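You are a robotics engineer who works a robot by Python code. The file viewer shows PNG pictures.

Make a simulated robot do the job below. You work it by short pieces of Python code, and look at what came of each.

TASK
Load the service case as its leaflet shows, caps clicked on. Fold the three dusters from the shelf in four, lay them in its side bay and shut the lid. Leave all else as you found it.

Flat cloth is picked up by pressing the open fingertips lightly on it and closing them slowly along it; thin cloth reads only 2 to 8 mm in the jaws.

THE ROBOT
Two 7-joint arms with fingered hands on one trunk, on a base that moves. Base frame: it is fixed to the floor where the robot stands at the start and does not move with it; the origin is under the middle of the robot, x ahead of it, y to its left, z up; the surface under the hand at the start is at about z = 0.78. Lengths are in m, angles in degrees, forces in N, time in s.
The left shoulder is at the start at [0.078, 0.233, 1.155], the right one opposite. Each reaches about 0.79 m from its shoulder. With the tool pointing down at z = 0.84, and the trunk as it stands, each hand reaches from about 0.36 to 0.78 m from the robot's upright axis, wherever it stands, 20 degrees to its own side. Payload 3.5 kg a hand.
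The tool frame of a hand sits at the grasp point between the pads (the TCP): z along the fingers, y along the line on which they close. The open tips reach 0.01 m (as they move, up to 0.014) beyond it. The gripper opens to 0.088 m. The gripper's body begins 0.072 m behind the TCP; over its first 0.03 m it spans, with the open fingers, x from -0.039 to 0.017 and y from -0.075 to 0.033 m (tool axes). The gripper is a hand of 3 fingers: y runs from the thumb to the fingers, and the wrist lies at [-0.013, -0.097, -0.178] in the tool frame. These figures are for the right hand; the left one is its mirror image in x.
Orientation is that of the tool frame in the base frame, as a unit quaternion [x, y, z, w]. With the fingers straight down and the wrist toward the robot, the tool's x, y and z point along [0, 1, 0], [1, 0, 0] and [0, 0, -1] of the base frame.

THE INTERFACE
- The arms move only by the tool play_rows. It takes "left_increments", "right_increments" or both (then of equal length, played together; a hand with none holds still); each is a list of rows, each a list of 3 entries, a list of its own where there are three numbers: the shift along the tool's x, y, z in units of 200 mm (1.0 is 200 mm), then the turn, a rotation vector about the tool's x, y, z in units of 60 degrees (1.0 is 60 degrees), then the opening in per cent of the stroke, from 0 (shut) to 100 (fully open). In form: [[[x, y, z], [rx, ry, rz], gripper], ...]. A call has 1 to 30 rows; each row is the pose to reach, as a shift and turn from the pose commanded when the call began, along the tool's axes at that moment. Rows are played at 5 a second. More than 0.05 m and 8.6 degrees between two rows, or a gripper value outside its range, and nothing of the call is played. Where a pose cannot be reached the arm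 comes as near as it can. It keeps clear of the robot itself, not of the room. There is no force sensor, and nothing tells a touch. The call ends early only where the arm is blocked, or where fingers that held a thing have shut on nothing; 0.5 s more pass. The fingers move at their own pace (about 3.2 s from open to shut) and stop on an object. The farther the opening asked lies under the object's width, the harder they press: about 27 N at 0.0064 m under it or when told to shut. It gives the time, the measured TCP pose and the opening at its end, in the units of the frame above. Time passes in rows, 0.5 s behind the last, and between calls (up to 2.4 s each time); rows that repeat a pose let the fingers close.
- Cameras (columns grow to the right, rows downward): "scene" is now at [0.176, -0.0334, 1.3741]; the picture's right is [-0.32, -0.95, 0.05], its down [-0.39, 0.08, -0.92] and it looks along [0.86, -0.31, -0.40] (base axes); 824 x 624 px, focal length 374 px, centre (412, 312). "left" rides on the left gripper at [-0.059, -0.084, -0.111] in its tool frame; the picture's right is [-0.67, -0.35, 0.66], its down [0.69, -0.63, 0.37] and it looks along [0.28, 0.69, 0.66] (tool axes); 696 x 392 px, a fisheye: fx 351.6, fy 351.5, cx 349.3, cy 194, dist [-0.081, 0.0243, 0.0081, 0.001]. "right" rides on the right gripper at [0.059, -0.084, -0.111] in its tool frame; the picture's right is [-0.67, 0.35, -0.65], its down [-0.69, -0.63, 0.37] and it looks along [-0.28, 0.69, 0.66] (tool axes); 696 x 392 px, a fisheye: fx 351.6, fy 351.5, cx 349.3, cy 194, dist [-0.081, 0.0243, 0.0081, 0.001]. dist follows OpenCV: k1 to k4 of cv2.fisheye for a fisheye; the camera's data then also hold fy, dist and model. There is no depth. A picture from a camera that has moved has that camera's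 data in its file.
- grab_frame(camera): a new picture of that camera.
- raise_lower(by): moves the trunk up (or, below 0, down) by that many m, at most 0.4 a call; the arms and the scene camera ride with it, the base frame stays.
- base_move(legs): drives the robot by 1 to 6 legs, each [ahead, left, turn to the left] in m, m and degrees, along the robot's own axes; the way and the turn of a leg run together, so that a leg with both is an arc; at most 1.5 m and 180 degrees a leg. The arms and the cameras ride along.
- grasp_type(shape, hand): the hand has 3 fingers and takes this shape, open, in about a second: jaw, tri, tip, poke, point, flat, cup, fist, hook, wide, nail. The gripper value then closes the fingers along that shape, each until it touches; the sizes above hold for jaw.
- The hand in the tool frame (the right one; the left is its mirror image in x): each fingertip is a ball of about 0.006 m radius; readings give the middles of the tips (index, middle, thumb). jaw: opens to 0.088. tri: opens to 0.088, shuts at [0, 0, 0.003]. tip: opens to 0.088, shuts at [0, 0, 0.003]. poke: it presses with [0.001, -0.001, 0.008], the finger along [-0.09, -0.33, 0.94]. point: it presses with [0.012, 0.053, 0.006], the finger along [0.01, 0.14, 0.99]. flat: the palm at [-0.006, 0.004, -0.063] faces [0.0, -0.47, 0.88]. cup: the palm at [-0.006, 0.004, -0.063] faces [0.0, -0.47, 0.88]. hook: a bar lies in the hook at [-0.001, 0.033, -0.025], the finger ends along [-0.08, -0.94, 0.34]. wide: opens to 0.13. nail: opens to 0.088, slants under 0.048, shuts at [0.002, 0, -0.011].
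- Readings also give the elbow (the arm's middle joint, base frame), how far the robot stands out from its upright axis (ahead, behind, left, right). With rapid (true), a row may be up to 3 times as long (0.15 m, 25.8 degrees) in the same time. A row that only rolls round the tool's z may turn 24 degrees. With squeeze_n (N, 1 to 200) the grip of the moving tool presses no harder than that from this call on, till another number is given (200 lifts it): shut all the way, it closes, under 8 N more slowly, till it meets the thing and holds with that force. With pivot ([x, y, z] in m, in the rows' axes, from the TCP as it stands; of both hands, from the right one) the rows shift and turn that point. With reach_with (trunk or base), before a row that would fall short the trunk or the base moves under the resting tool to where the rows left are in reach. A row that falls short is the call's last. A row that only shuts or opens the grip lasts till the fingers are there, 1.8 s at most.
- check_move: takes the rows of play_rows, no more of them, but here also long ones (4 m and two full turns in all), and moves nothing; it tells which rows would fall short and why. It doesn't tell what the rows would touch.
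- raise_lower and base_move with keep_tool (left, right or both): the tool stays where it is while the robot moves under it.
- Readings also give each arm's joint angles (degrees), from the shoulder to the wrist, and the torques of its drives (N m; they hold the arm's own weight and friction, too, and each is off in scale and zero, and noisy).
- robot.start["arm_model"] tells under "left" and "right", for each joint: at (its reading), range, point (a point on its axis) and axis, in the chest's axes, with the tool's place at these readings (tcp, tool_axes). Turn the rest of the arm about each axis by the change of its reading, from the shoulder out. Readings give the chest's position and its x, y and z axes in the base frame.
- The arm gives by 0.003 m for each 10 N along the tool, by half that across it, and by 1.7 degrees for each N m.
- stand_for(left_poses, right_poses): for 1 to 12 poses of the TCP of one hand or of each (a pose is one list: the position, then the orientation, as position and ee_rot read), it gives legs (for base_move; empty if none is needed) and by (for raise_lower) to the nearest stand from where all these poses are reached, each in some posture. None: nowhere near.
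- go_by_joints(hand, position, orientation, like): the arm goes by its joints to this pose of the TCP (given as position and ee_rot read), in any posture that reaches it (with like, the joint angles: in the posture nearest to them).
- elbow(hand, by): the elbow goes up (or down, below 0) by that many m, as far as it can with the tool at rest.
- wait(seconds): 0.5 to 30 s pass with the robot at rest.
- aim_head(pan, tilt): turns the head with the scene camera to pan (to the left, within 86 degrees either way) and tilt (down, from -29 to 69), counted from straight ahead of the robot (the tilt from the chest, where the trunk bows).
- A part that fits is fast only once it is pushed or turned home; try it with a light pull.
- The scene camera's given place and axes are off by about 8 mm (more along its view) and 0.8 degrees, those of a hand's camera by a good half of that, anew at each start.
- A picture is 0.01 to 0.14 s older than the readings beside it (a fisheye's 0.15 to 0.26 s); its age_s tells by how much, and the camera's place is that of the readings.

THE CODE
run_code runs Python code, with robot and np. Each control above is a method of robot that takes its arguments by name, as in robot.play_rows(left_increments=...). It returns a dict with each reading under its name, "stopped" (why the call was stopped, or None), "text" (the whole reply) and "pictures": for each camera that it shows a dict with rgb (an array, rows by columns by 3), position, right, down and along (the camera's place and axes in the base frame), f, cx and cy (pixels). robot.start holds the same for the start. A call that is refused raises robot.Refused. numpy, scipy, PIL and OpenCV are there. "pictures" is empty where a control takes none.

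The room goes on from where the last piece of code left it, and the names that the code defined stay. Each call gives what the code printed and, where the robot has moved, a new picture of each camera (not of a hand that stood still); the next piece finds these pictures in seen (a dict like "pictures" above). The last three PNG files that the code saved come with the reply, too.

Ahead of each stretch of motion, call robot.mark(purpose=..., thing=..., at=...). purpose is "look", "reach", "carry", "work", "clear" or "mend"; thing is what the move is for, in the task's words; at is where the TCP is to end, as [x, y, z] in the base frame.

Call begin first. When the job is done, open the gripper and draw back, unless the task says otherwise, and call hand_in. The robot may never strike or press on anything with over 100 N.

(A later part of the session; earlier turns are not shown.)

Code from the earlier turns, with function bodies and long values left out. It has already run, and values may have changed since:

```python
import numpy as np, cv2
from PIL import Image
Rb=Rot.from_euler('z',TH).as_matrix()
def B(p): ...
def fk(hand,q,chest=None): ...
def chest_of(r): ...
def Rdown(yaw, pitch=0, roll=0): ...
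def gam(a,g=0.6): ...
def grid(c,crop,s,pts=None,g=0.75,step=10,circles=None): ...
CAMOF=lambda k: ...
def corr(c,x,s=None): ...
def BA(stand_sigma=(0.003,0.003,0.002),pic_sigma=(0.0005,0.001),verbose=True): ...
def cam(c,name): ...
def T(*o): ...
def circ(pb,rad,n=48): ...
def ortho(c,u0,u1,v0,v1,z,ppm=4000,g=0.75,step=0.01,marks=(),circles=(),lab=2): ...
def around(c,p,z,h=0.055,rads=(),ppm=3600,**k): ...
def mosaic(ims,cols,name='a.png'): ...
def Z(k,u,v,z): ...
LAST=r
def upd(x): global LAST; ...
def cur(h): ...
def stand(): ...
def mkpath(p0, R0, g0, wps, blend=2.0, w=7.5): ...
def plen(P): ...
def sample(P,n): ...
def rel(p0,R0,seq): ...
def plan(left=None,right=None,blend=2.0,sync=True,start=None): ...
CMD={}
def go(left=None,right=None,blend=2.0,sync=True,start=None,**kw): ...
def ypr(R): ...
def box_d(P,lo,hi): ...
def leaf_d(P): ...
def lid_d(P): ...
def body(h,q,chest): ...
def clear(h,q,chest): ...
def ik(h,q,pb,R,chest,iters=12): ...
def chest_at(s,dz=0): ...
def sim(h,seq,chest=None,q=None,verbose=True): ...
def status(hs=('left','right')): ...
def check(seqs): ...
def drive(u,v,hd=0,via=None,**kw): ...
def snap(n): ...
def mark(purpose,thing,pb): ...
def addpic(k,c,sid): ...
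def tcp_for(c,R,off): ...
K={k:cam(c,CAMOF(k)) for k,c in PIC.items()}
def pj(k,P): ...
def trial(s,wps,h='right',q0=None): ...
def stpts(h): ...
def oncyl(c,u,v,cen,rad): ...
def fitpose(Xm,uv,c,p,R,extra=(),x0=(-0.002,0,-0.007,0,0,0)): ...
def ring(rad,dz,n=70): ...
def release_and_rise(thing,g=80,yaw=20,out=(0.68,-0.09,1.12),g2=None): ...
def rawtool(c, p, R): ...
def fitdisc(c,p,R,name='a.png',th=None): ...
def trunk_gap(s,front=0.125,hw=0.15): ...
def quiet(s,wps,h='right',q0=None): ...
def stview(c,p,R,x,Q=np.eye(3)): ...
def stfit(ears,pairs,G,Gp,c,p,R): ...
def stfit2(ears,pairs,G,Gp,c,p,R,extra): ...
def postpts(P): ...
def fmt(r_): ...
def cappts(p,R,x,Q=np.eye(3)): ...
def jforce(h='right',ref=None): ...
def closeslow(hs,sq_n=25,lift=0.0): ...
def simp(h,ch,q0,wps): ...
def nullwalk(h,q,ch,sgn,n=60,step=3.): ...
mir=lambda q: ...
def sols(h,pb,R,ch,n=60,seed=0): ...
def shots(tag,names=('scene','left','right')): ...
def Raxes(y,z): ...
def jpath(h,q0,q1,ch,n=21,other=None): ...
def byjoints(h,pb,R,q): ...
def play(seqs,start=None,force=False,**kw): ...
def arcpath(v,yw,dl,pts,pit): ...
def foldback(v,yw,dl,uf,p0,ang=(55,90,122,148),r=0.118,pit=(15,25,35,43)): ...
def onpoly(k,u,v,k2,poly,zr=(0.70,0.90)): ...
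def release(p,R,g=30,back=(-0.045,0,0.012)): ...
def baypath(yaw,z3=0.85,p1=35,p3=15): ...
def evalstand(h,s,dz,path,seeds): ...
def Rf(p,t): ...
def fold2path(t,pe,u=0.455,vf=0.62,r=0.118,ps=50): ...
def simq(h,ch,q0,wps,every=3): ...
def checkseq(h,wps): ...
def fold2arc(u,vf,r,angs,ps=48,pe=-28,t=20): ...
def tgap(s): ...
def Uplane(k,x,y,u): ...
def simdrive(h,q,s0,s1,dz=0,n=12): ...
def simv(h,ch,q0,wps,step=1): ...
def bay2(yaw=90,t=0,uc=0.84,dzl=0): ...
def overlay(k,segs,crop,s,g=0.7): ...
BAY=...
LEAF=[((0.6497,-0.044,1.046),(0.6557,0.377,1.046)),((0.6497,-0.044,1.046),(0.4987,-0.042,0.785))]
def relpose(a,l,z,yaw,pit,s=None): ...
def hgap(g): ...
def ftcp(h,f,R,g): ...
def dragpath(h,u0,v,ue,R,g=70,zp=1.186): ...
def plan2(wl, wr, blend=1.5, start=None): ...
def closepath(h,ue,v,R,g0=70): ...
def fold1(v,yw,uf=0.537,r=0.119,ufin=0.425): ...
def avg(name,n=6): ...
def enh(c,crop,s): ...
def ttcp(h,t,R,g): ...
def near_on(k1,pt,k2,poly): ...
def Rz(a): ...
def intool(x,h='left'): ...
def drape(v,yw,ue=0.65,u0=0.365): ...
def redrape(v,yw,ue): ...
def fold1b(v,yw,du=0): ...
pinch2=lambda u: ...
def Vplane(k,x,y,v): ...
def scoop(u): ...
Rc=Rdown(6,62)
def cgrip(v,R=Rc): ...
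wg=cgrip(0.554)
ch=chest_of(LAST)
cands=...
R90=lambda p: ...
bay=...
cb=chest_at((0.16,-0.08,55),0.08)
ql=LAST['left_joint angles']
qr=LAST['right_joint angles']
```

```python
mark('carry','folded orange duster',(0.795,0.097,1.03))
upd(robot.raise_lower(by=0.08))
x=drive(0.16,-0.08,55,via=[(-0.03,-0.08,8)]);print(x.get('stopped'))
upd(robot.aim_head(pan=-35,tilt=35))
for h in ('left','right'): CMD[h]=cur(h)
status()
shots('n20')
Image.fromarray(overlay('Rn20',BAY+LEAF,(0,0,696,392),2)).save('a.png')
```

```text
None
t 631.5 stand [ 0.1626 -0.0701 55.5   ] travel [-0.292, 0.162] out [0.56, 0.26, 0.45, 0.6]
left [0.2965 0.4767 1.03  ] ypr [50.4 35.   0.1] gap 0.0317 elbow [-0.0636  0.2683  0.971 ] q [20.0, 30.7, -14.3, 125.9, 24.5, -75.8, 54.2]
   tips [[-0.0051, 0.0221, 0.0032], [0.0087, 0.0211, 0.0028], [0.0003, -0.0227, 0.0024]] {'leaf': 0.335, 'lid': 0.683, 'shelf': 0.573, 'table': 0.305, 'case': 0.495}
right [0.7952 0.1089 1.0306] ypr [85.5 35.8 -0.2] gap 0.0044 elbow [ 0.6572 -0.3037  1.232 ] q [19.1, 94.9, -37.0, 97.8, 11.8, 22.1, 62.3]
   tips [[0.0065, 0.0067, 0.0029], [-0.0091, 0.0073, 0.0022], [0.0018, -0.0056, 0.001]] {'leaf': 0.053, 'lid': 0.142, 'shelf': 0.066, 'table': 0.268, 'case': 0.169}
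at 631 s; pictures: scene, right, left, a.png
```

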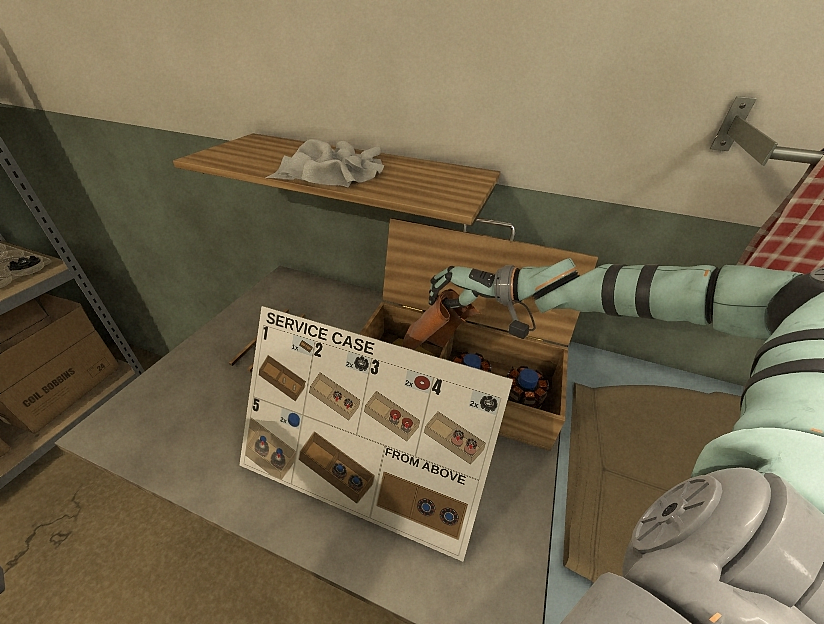

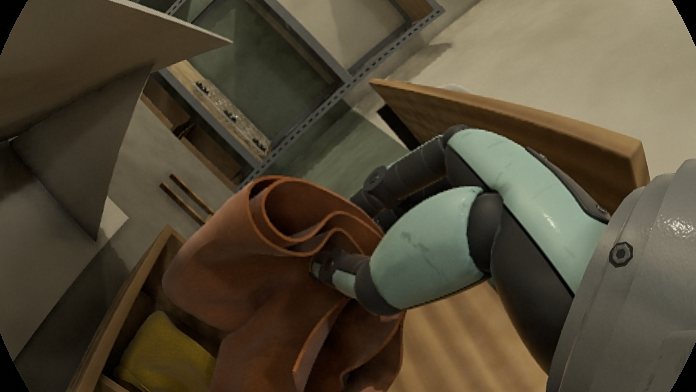

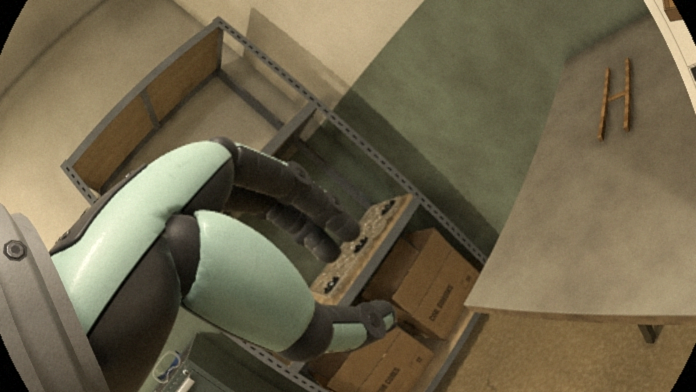

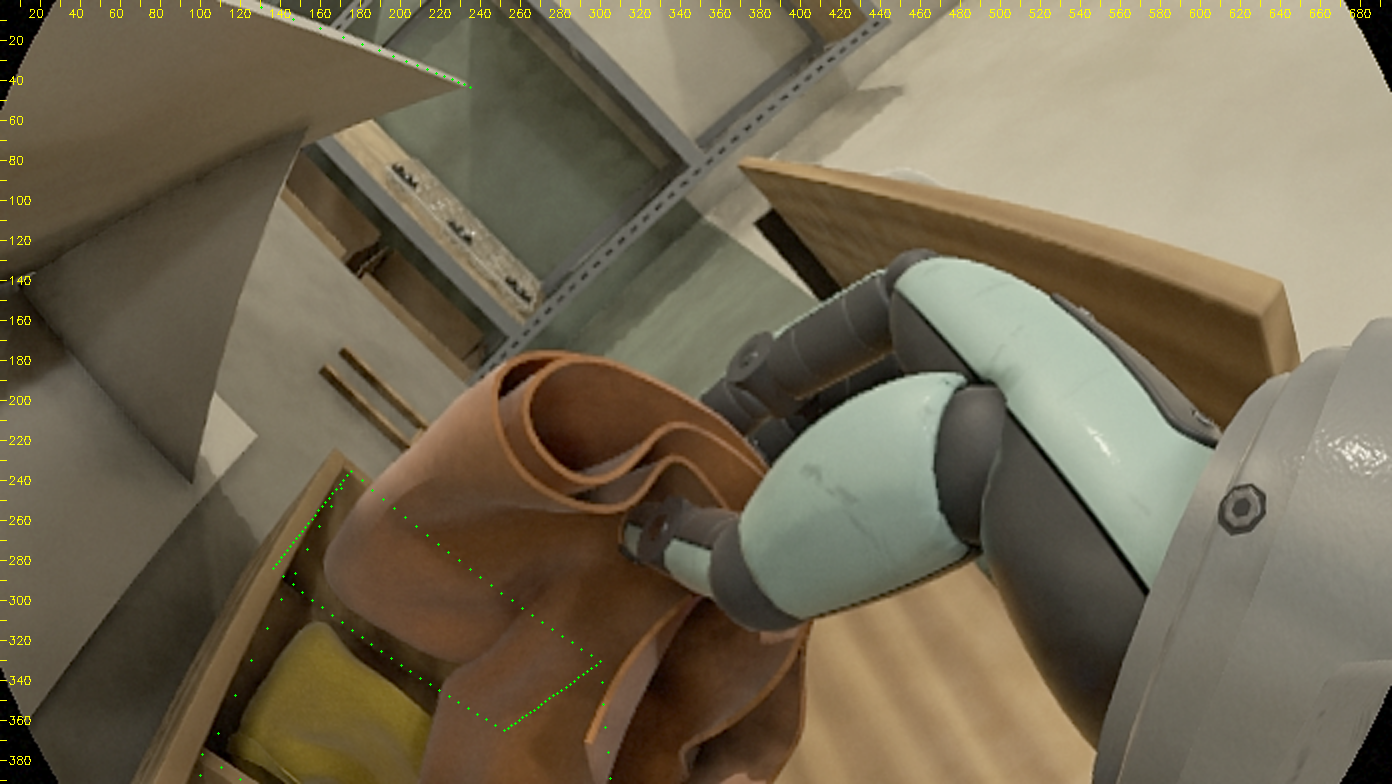

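```python
mosaic([grid(K['Cn20'],(370,250,540,380),6,g=0.6)],1)
for a,b in [((406,334),(162,283)),((441,303),(270,177)),((424,343),(226,333))]:
    p,e=T(('Cn20',*a),('Rn20',*b));print(p,e,intool(p,'right'),np.round(p-cur('right')[0],3))
```

```text
[0.7607 0.1496 0.9468] [0.0183 0.0183] [ 0.038  -0.0183  0.0899] [-0.034  0.041 -0.084]
[0.7531 0.094  1.0512] [0.0112 0.0112] [ 0.0407 -0.0027 -0.0275] [-0.042 -0.015  0.021]
[0.7957 0.1307 0.933 ] [0.0073 0.0073] [ 0.0016 -0.0394  0.0919] [ 0.001  0.022 -0.098]
at 631 s; pictures: a.png
```

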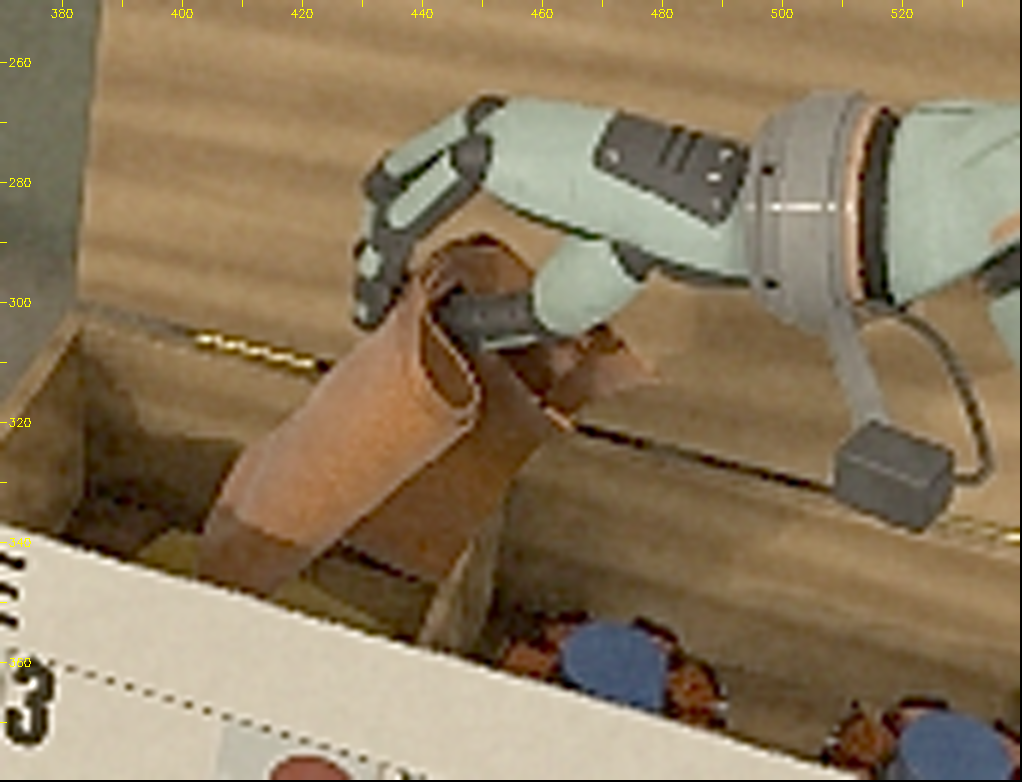

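```python
bay=[((0.828,0.14,1.012),R90(40),0,0.018),((0.835,0.198,0.98),R90(42),0,0.016),((0.835,0.208,0.912),R90(40),0,0.014),((0.835,0.208,0.888),R90(36),0,0.01),((0.835,0.186,0.866),R90(27),0,0.01)]
print(simp('right',chest_of(LAST),LAST['right_joint angles'],bay)[1]);checkseq('right',bay)
mark('carry','folded orange duster',bay[-1][0])
x=go(right=bay,blend=1.5)
status()
shots('n21',('scene','right'))
mosaic([grid(K['Cn21'],(350,260,540,380),5,g=0.6)],1)
Image.fromarray(gam(K['Rn21']['rgb'],0.6)).resize((1392,784)).save('b.png')
```

```text
err 0.0001 ext 0.550 dq 5 margin J4 48 leaf 0.044 lid 0.051 shelf 0.063 table 0.120 case 0.020 q [ 45  63 -65  55 -13  35  68] elb [ 0.67 -0.17  1.12]
every row is in reach
t 635.6 stand [ 0.1626 -0.0701 55.5   ] travel [-0.292, 0.162] out [0.62, 0.26, 0.45, 0.56]
left [0.2964 0.4767 1.03  ] ypr [50.4 35.   0.1] gap 0.0317 elbow [-0.0636  0.2683  0.971 ] q [19.9, 30.7, -14.3, 126.1, 24.5, -75.9, 54.2]
   tips [[-0.0051, 0.0221, 0.0032], [0.0087, 0.0211, 0.0028], [0.0003, -0.0227, 0.0024]] {'leaf': 0.335, 'lid': 0.683, 'shelf': 0.573, 'table': 0.305, 'case': 0.496}
right [0.835  0.1857 0.8657] ypr [87.8 27.1 -0.2] gap 0.0044 elbow [ 0.6734 -0.1727  1.122 ] q [44.2, 64.1, -64.0, 57.5, -11.8, 33.1, 67.4]
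   tips [[0.0065, 0.0067, 0.0029], [-0.0091, 0.0073, 0.0022], [0.0018, -0.0056, 0.001]] {'leaf': 0.053, 'lid': 0.055, 'shelf': 0.132, 'table': 0.122, 'case': 0.022}
at 636 s; pictures: scene, right, a.png, b.png
```

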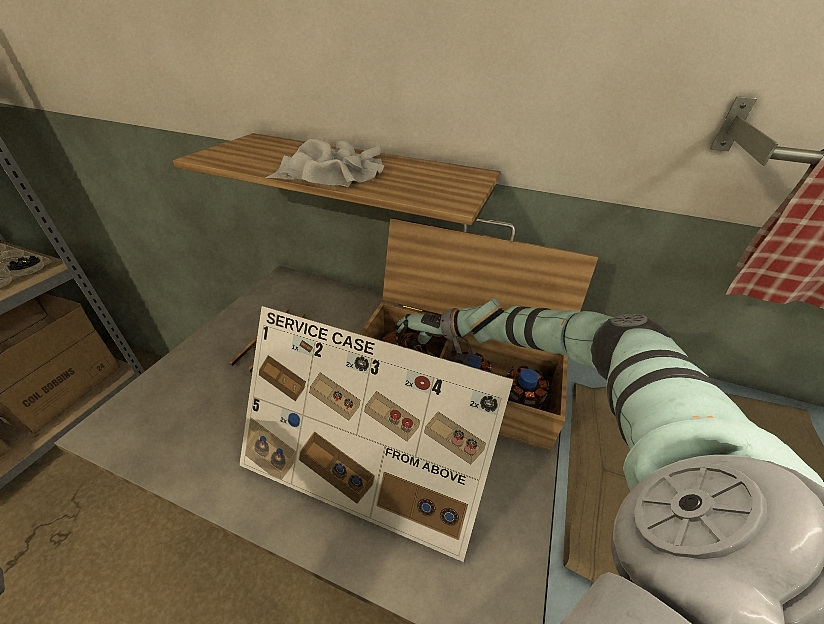

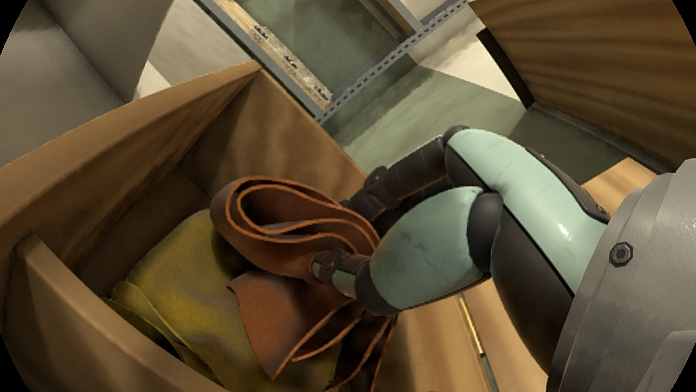

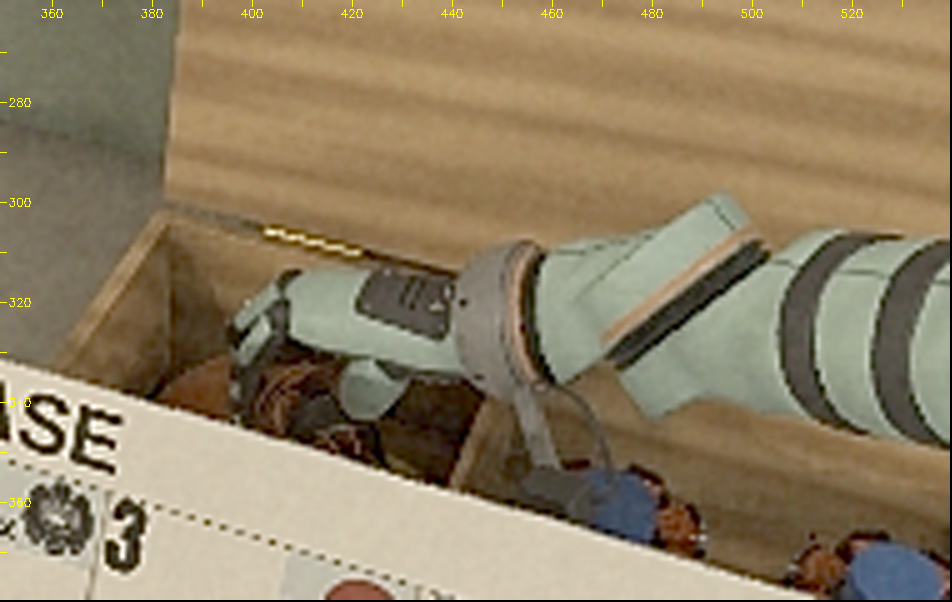

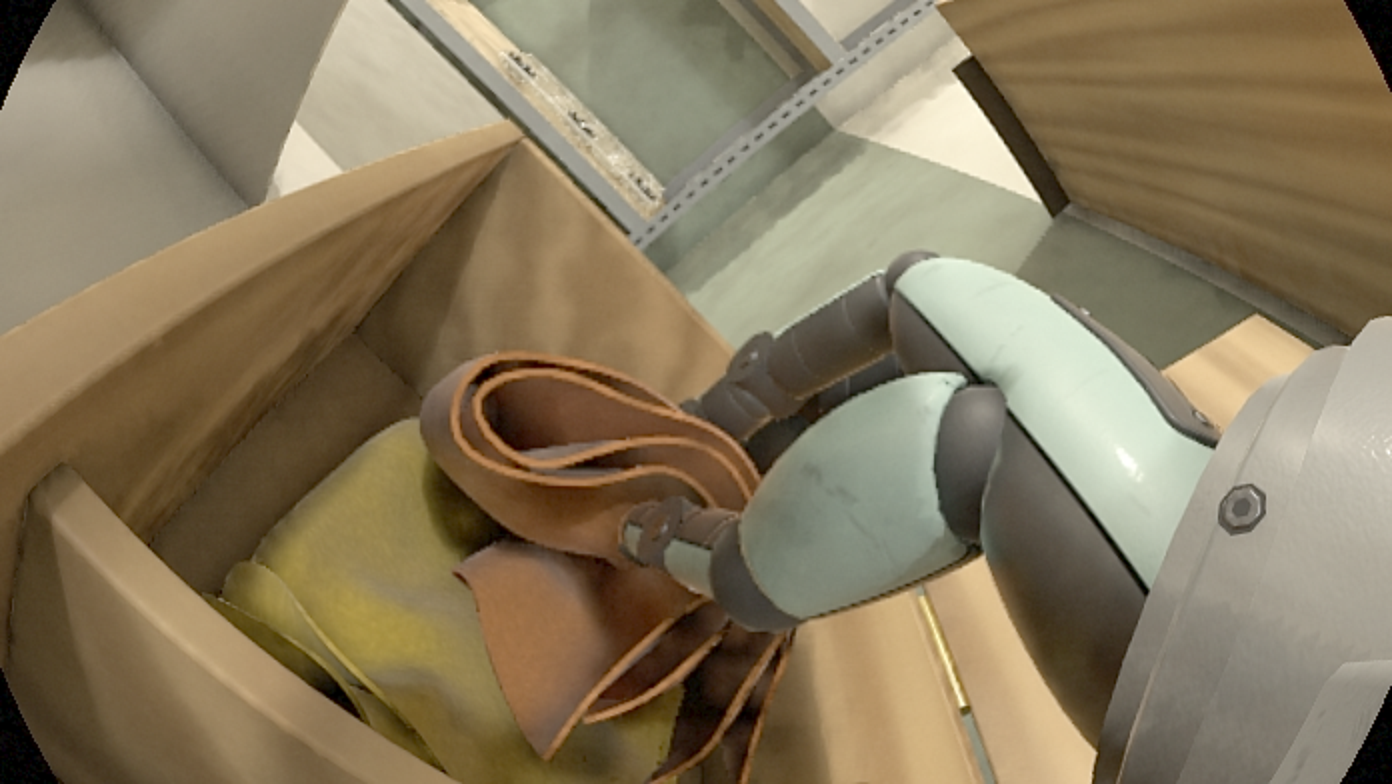

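```python
for px in [(228,286),(250,270),(274,378),(211,210),(112,290),(340,345)]:
    print(px,[np.round(Z('Rn21',*px,z),3) for z in (0.80,0.81,0.83)])
mosaic([grid(K['Rn21'],(180,160,420,392),4,g=0.5),ortho(K['Rn21'],0.74,0.94,0.09,0.29,0.805,ppm=4000,g=0.5)],2)
print(B(np.array(K['Rn21']['position'])))
```

```text
(228, 286) [array([0.818, 0.201, 0.8  ]), array([0.814, 0.19 , 0.81 ]), array([0.807, 0.168, 0.83 ])]
(250, 270) [array([0.827, 0.226, 0.8  ]), array([0.823, 0.213, 0.81 ]), array([0.814, 0.187, 0.83 ])]
(274, 378) [array([0.859, 0.162, 0.8  ]), array([0.852, 0.154, 0.81 ]), array([0.838, 0.138, 0.83 ])]
(211, 210) [array([0.787, 0.247, 0.8  ]), array([0.786, 0.232, 0.81 ]), array([0.783, 0.203, 0.83 ])]
(112, 290) [array([0.768, 0.148, 0.8  ]), array([0.768, 0.141, 0.81 ]), array([0.769, 0.127, 0.83 ])]
(340, 345) [array([0.908, 0.218, 0.8  ]), array([0.898, 0.206, 0.81 ]), array([0.876, 0.181, 0.83 ])]
[0.7704 0.0606 0.9288]
at 636 s; pictures: a.png
```

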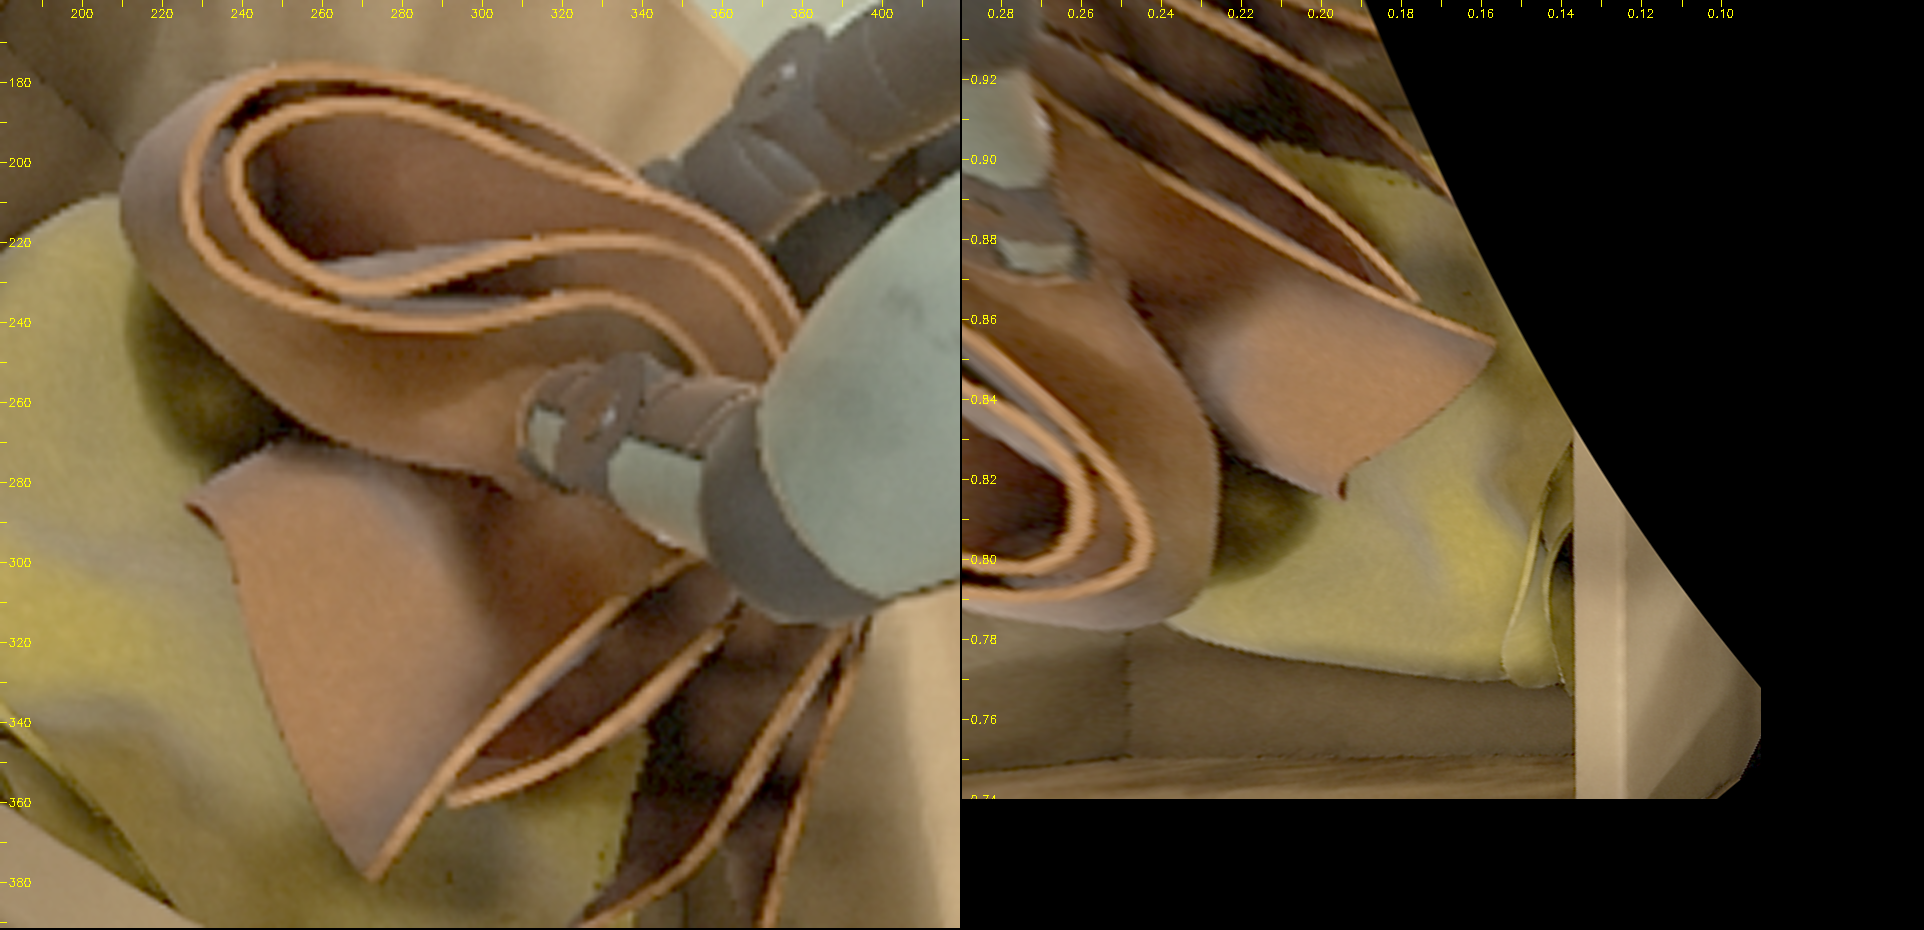

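```python
w=[((0.838,0.20,0.90),R90(22),0,0.012),((0.845,0.228,0.936),R90(10),0,0.010)]
print(simp('right',chest_of(LAST),LAST['right_joint angles'],w)[1]);checkseq('right',w)
```

```text
err 0.0001 ext 0.551 dq 5 margin J3 49 leaf 0.054 lid 0.055 shelf 0.007 table 0.126 case 0.026 q [ 75  63 -98  53 -28  36 103] elb [ 0.68 -0.1   1.21]
every row is in reach
at 636 s; pictures: scene
```

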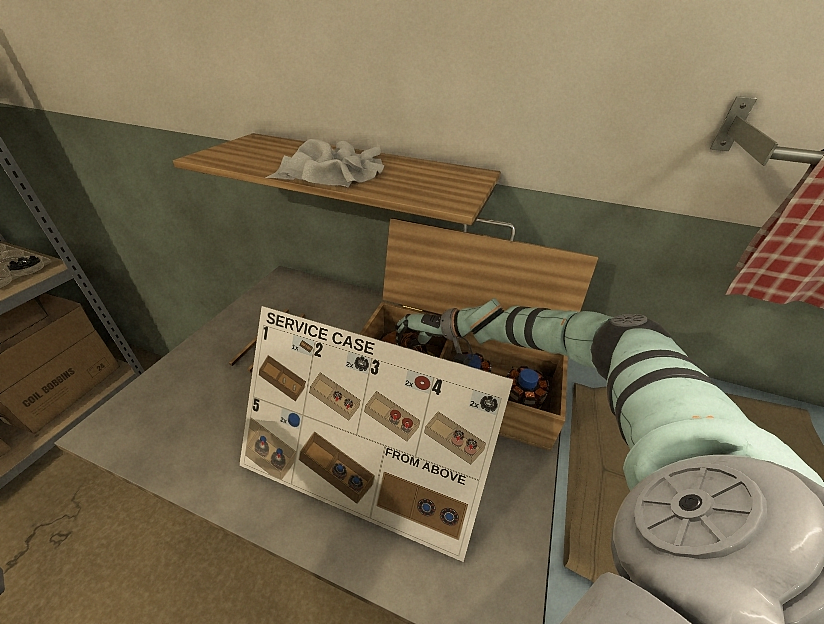

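```python
for p,z,u,yw in [(15,0.93,0.84,88),(18,0.93,0.845,88),(18,0.935,0.84,88),(20,0.935,0.85,88),(15,0.93,0.845,78),(12,0.93,0.85,70)]:
    w=[((0.838,0.20,0.90),Rdown((88+yw)/2,24),0,0.012),((u,0.225,z),Rdown(yw,p),0,0.010)]
    print(p,z,u,yw,simp('right',chest_of(LAST),LAST['right_joint angles'],w)[1])
```

```text
15 0.93 0.84 88 err 0.0001 ext 0.543 dq 5 margin J4 55 leaf 0.054 lid 0.055 shelf 0.027 table 0.125 case 0.025 q [ 70  66 -91  57 -24  32  97] elb [ 0.69 -0.12  1.2 ]
18 0.93 0.845 88 err 0.0001 ext 0.546 dq 4 margin J4 54 leaf 0.054 lid 0.055 shelf 0.035 table 0.126 case 0.026 q [ 66  66 -86  56 -22  33  92] elb [ 0.69 -0.12  1.19]
18 0.935 0.84 88 err 0.0001 ext 0.542 dq 3 margin J4 56 leaf 0.054 lid 0.055 shelf 0.030 table 0.125 case 0.025 q [ 67  67 -87  59 -22  31  93] elb [ 0.69 -0.13  1.19]
20 0.935 0.85 88 err 0.0001 ext 0.548 dq 3 margin J4 53 leaf 0.054 lid 0.055 shelf 0.035 table 0.125 case 0.025 q [ 65  66 -83  55 -21  34  89] elb [ 0.69 -0.13  1.18]
15 0.93 0.845 78 err 0.0001 ext 0.541 dq 7 margin J3 46 leaf 0.054 lid 0.057 shelf 0.029 table 0.125 case 0.025 q [  75   68 -101   65  -16   17  107] elb [ 0.69 -0.12  1.22]
12 0.93 0.85 70 err 0.0001 ext 0.540 dq 10 margin J3 29 leaf 0.054 lid 0.057 shelf 0.026 table 0.125 case 0.025 q [  85   66 -118   67   -6    8  115] elb [ 0.68 -0.1   1.25]
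at 636 s; pictures: none, as the robot has not moved
```

```python
w=[((0.838,0.20,0.90),R90(23),0,0.012),((0.845,0.222,0.931),R90(16),0,0.010)]
mark('mend','folded orange duster',w[-1][0])
x=go(right=w,blend=1.5,start={'right':CMD['right']})
status()
shots('n22',('scene','right'))
mosaic([grid(K['Cn22'],(350,250,540,380),5,g=0.6)],1)
Image.fromarray(grid(K['Rn22'],(100,120,460,392),3,g=0.5)).save('b.png')
```

```text
t 637.9 stand [ 0.1626 -0.0701 55.5   ] travel [-0.292, 0.162] out [0.66, 0.26, 0.45, 0.54]
left [0.2963 0.4768 1.0299] ypr [50.4 35.   0.1] gap 0.0317 elbow [-0.0636  0.2683  0.971 ] q [19.9, 30.7, -14.3, 126.1, 24.5, -75.9, 54.2]
   tips [[-0.0051, 0.0221, 0.0032], [0.0087, 0.0211, 0.0028], [0.0003, -0.0227, 0.0024]] {'leaf': 0.335, 'lid': 0.683, 'shelf': 0.573, 'table': 0.305, 'case': 0.495}
right [0.8453 0.2217 0.9312] ypr [88.1 15.9 -0.4] gap 0.0044 elbow [ 0.6873 -0.1262  1.199 ] q [68.6, 67.1, -89.3, 58.3, -23.6, 31.9, 95.2]
   tips [[0.0065, 0.0067, 0.0029], [-0.0091, 0.0073, 0.0022], [0.0018, -0.0056, 0.001]] {'leaf': 0.093, 'lid': 0.076, 'shelf': 0.025, 'table': 0.199, 'case': 0.099}
at 638 s; pictures: scene, right, a.png, b.png
```

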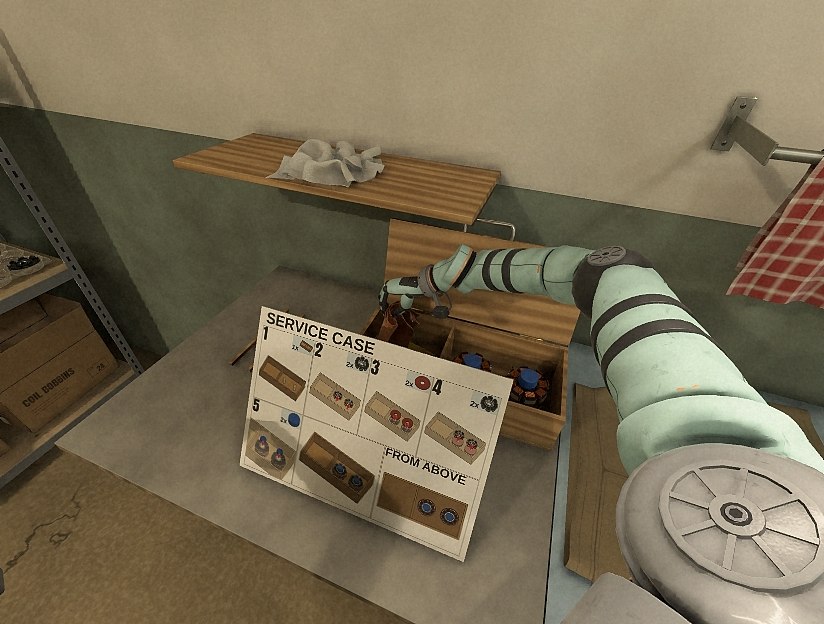

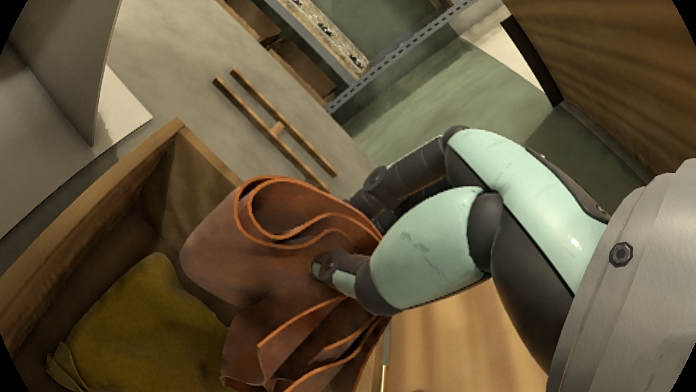

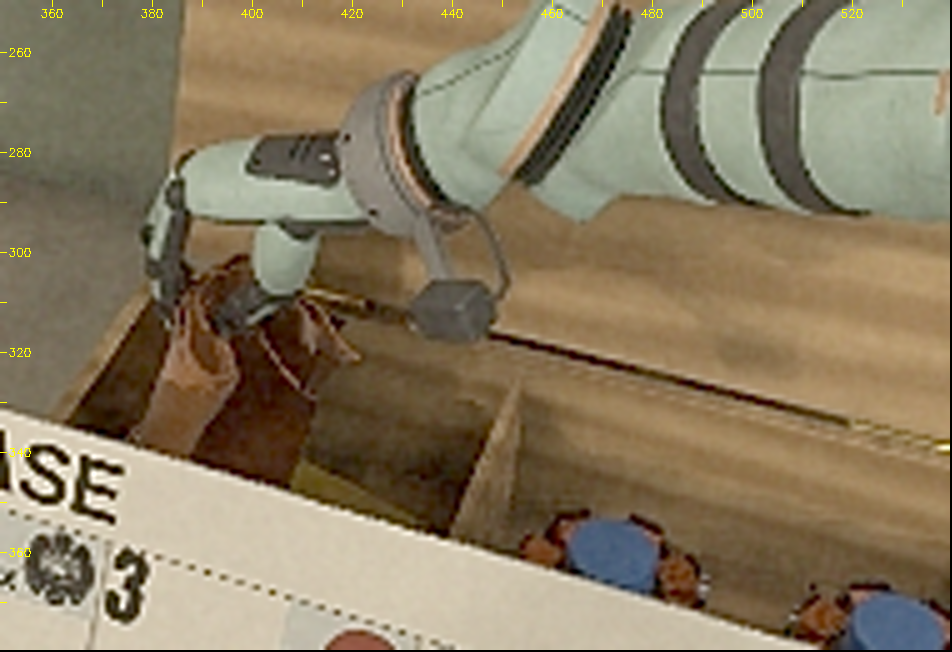

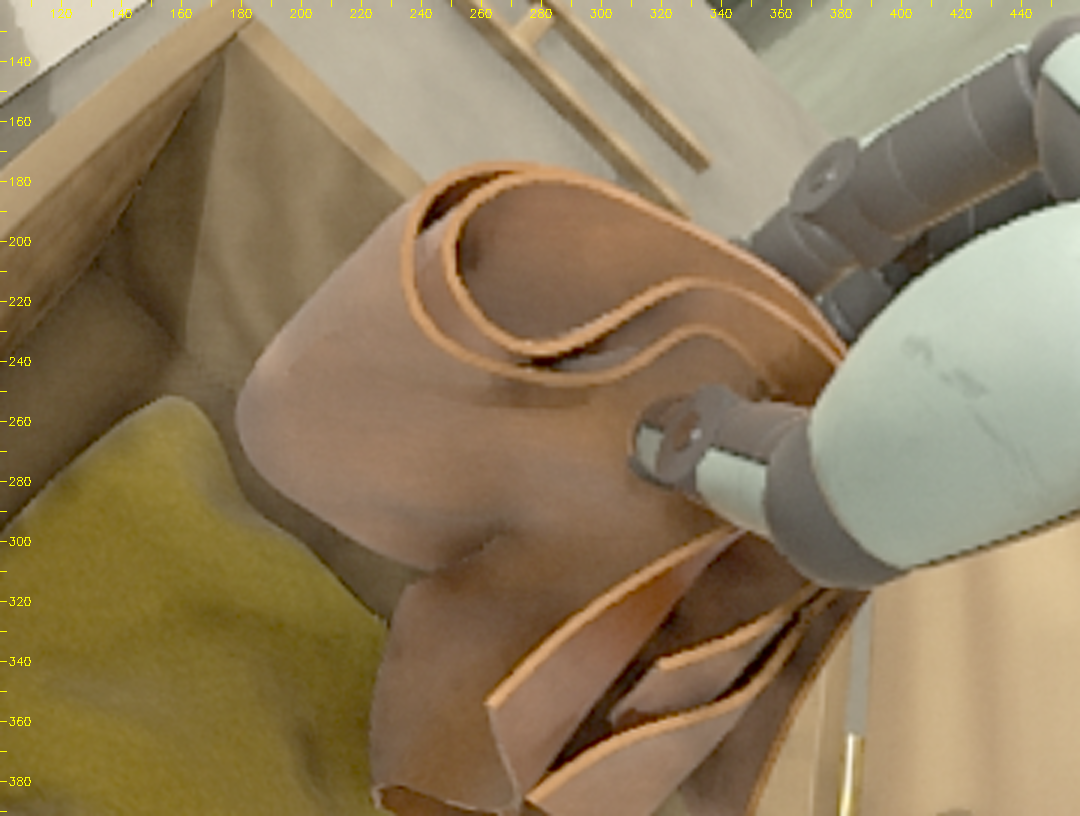

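```python
for px in [(224,384),(180,262),(245,310),(230,325)]:
    print(px,[np.round(Z('Rn22',*px,z),3) for z in (0.81,0.82,0.83,0.84)])
print('near L1',T(('Cn22',412,330),('Rn22',262,354)),'near L?',T(('Cn22',421,321),('Rn22',276,385)))
print('far corner',near_on('Cn22',(409,346),'Rn22',[(224,384),(270,390)]))
print(Vplane('Cn22',409,346,0.20),Vplane('Cn22',409,346,0.22))
print('yellow far',[np.round(Z('Rn22',*px,0.805),3) for px in [(158,252),(185,290),(228,328),(100,297)]])
Image.fromarray(ortho(K['Rn22'],0.74,0.94,0.09,0.29,0.815,ppm=4000,g=0.5)).save('a.png')
```

```text
(224, 384) [array([0.87 , 0.192, 0.81 ]), array([0.866, 0.188, 0.82 ]), array([0.861, 0.184, 0.83 ]), array([0.857, 0.18 , 0.84 ])]
(180, 262) [array([0.804, 0.252, 0.81 ]), array([0.803, 0.245, 0.82 ]), array([0.802, 0.238, 0.83 ]), array([0.801, 0.232, 0.84 ])]
(245, 310) [array([0.864, 0.255, 0.81 ]), array([0.86 , 0.248, 0.82 ]), array([0.856, 0.241, 0.83 ]), array([0.852, 0.234, 0.84 ])]
(230, 325) [array([0.858, 0.236, 0.81 ]), array([0.854, 0.23 , 0.82 ]), array([0.85 , 0.224, 0.83 ]), array([0.847, 0.218, 0.84 ])]
near L1 (array([0.8354, 0.1702, 0.9127]), array([0.0008, 0.0008])) near L? (array([0.8224, 0.1454, 0.9526]), array([0.0025, 0.0025]))
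far corner (np.float64(0.0), array([0.8653, 0.1851, 0.8323]), array([232.05, 385.05]))
[0.9096 0.2    0.787 ] [0.9689 0.22   0.7263]
yellow far [array([0.787, 0.249, 0.805]), array([0.818, 0.239, 0.805]), array([0.859, 0.235, 0.805]), array([0.773, 0.191, 0.805])]
at 638 s; pictures: a.png
```

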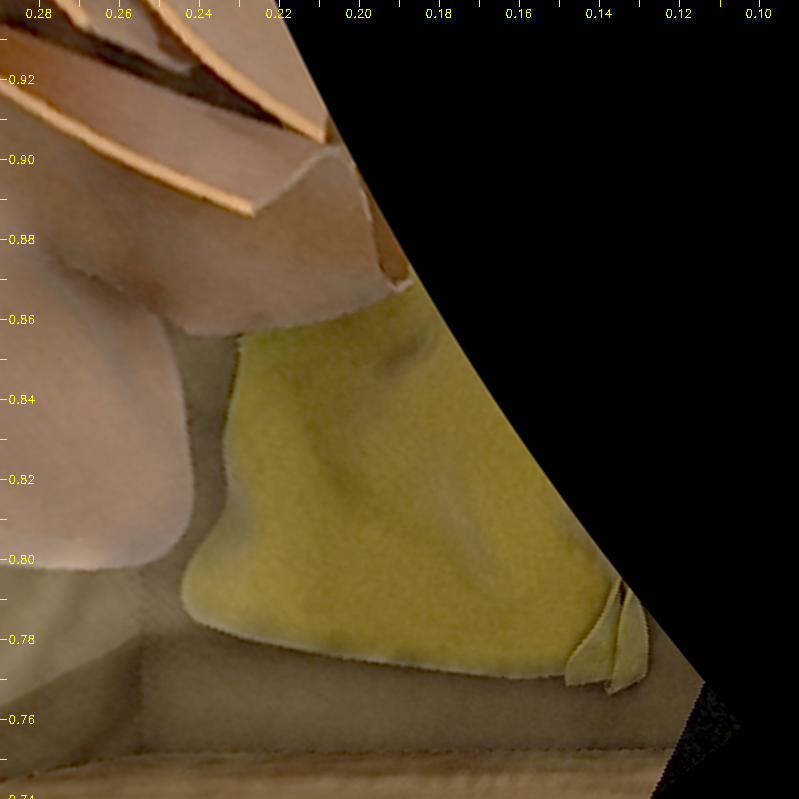

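```python
w=[((0.870,0.238,0.927),Rdown(84,17),0,0.010),((0.872,0.238,0.902),Rdown(85,18),0,0.008),((0.846,0.216,0.886),Rdown(91,21),0,0.008),((0.824,0.192,0.874),Rdown(95,23),0,0.008),((0.820,0.168,0.867),Rdown(95,22),0,0.008)]
print(simp('right',chest_of(LAST),LAST['right_joint angles'],w)[1]);checkseq('right',w)
```

```text
err 0.0001 ext 0.574 dq 4 margin J4 36 leaf 0.050 lid 0.045 shelf 0.026 table 0.126 case 0.026 q [ 49  67 -73  58 -16  40  68] elb [ 0.68 -0.17  1.14]
every row is in reach
at 639 s; pictures: scene
```

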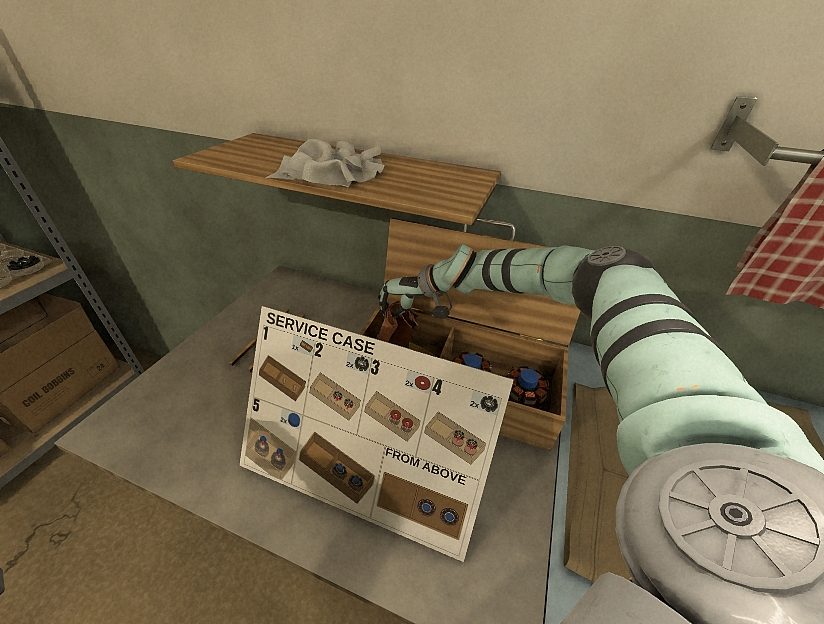

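```python
mark('carry','folded orange duster',w[-1][0])
x=go(right=w,blend=1.0,start={'right':CMD['right']})
status()
shots('n23',('scene','right'))
mosaic([grid(K['Cn23'],(350,270,540,380),5,g=0.5)],1)
Image.fromarray(grid(K['Rn23'],(100,120,480,392),3,g=0.5)).save('b.png')
```

```text
t 643.0 stand [ 0.1626 -0.0701 55.5   ] travel [-0.292, 0.162] out [0.6, 0.26, 0.45, 0.57]
left [0.2964 0.4767 1.03  ] ypr [50.4 35.   0.1] gap 0.0317 elbow [-0.0636  0.2683  0.971 ] q [19.9, 30.7, -14.3, 126.1, 24.5, -75.9, 54.2]
   tips [[-0.0051, 0.0221, 0.0032], [0.0087, 0.0211, 0.0028], [0.0003, -0.0227, 0.0024]] {'leaf': 0.335, 'lid': 0.683, 'shelf': 0.573, 'table': 0.305, 'case': 0.496}
right [0.8201 0.1678 0.8665] ypr [95.1 22.  -0.3] gap 0.0044 elbow [ 0.6796 -0.1741  1.144 ] q [48.6, 67.6, -72.2, 59.5, -16.2, 39.2, 68.7]
   tips [[0.0065, 0.0067, 0.0029], [-0.0091, 0.0073, 0.0022], [0.0018, -0.0056, 0.001]] {'leaf': 0.066, 'lid': 0.055, 'shelf': 0.119, 'table': 0.129, 'case': 0.029}
at 644 s; pictures: scene, right, a.png, b.png
```

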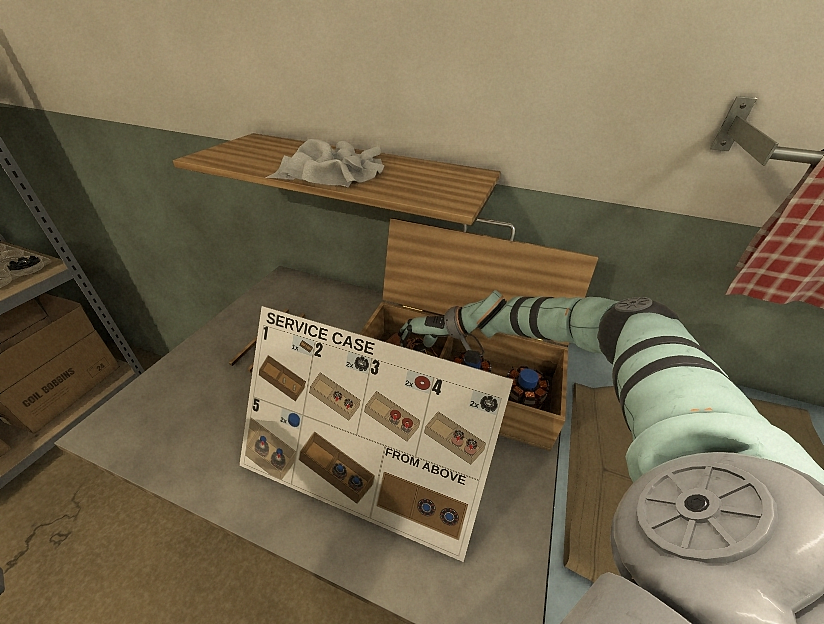

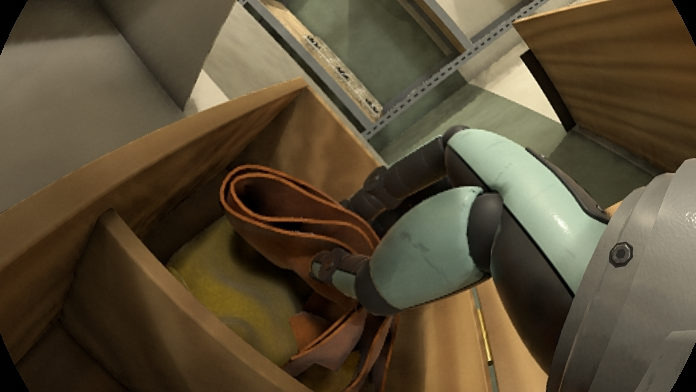

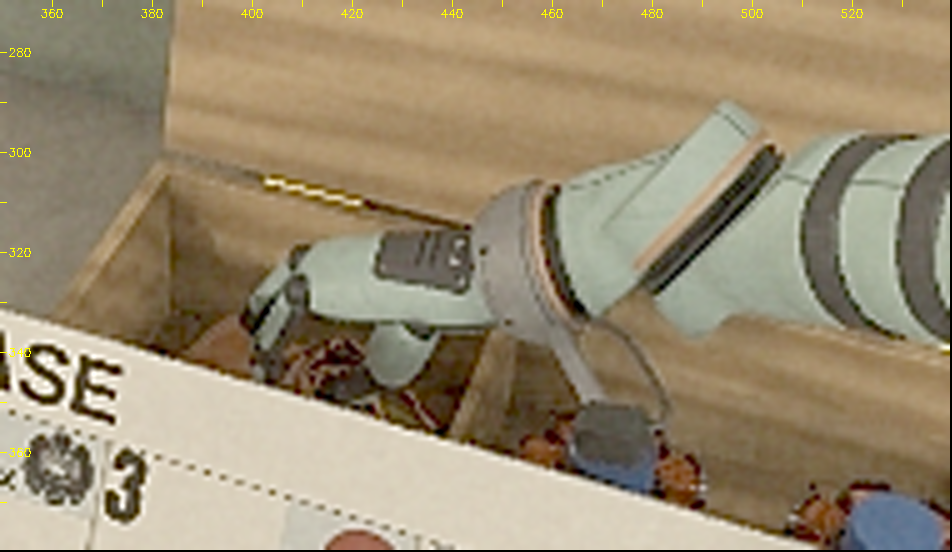

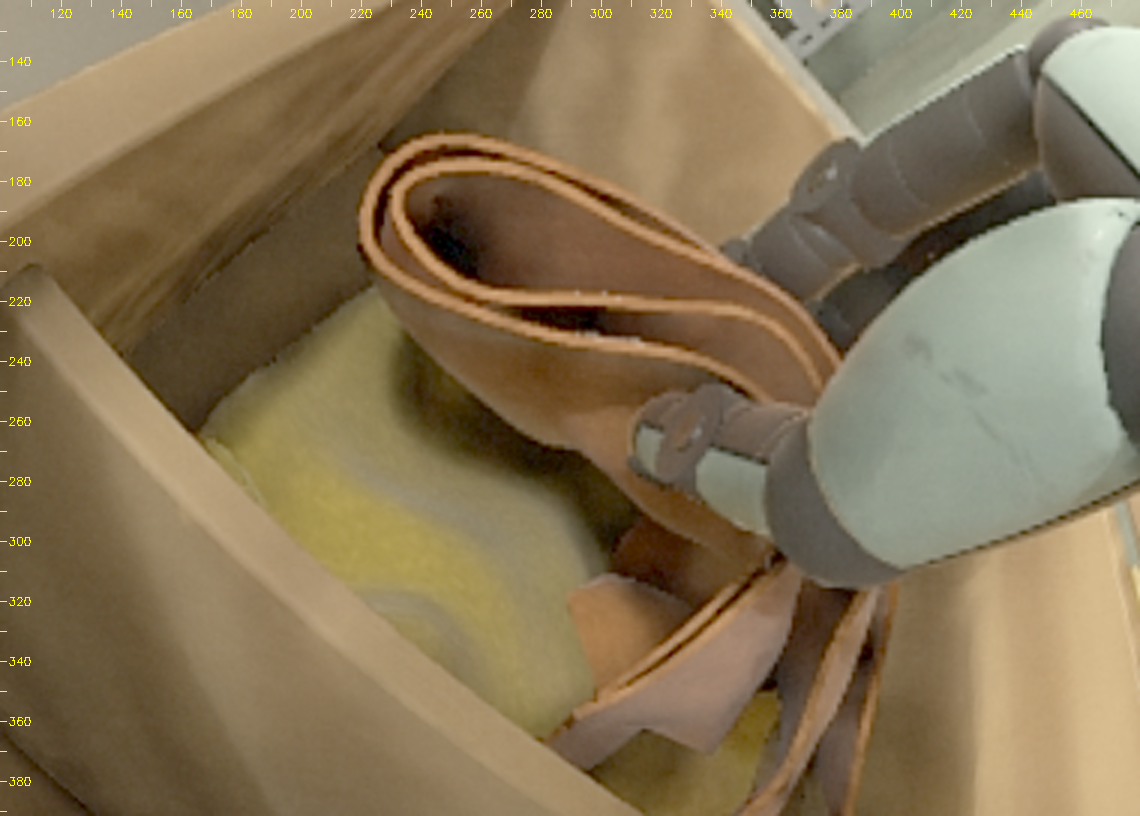

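```python
for px in [(290,318),(303,311),(305,305),(312,291),(336,370),(315,362),(283,366),(291,356),(358,350)]:
    print(px,[np.round(Z('Rn23',*px,z),3) for z in (0.805,0.815,0.83,0.85)])
mosaic([grid(K['Rn23'],(260,250,420,392),7,g=0.45),grid(K['Cn23'],(380,310,460,370),9,g=0.45)],2)
```

```text
(290, 318) [array([0.842, 0.185, 0.805]), array([0.837, 0.174, 0.815]), array([0.829, 0.158, 0.83 ]), array([0.819, 0.137, 0.85 ])]
(303, 311) [array([0.849, 0.198, 0.805]), array([0.843, 0.186, 0.815]), array([0.834, 0.169, 0.83 ]), array([0.823, 0.146, 0.85 ])]
(305, 305) [array([0.849, 0.204, 0.805]), array([0.843, 0.192, 0.815]), array([0.834, 0.174, 0.83 ]), array([0.823, 0.15 , 0.85 ])]
(312, 291) [array([0.85 , 0.22 , 0.805]), array([0.844, 0.207, 0.815]), array([0.835, 0.187, 0.83 ]), array([0.824, 0.161, 0.85 ])]
(336, 370) [array([0.885, 0.174, 0.805]), array([0.876, 0.164, 0.815]), array([0.864, 0.15 , 0.83 ]), array([0.847, 0.13 , 0.85 ])]
(315, 362) [array([0.868, 0.169, 0.805]), array([0.861, 0.159, 0.815]), array([0.85 , 0.145, 0.83 ]), array([0.836, 0.127, 0.85 ])]
(283, 366) [array([0.849, 0.151, 0.805]), array([0.843, 0.143, 0.815]), array([0.834, 0.131, 0.83 ]), array([0.823, 0.115, 0.85 ])]
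(291, 356) [array([0.851, 0.161, 0.805]), array([0.845, 0.152, 0.815]), array([0.836, 0.139, 0.83 ]), array([0.825, 0.121, 0.85 ])]
(358, 350) [array([0.9  , 0.203, 0.805]), array([0.891, 0.191, 0.815]), array([0.876, 0.174, 0.83 ]), array([0.857, 0.15 , 0.85 ])]
at 644 s; pictures: none, as the robot has not moved
```

```python
Image.fromarray(grid(K['Rn23'],(260,250,420,392),7,g=0.45)).save('d.png')
Image.fromarray(grid(K['Cn23'],(380,310,460,370),12,g=0.45)).save('e.png')
```

```text
at 644 s; pictures: d.png, e.png
```

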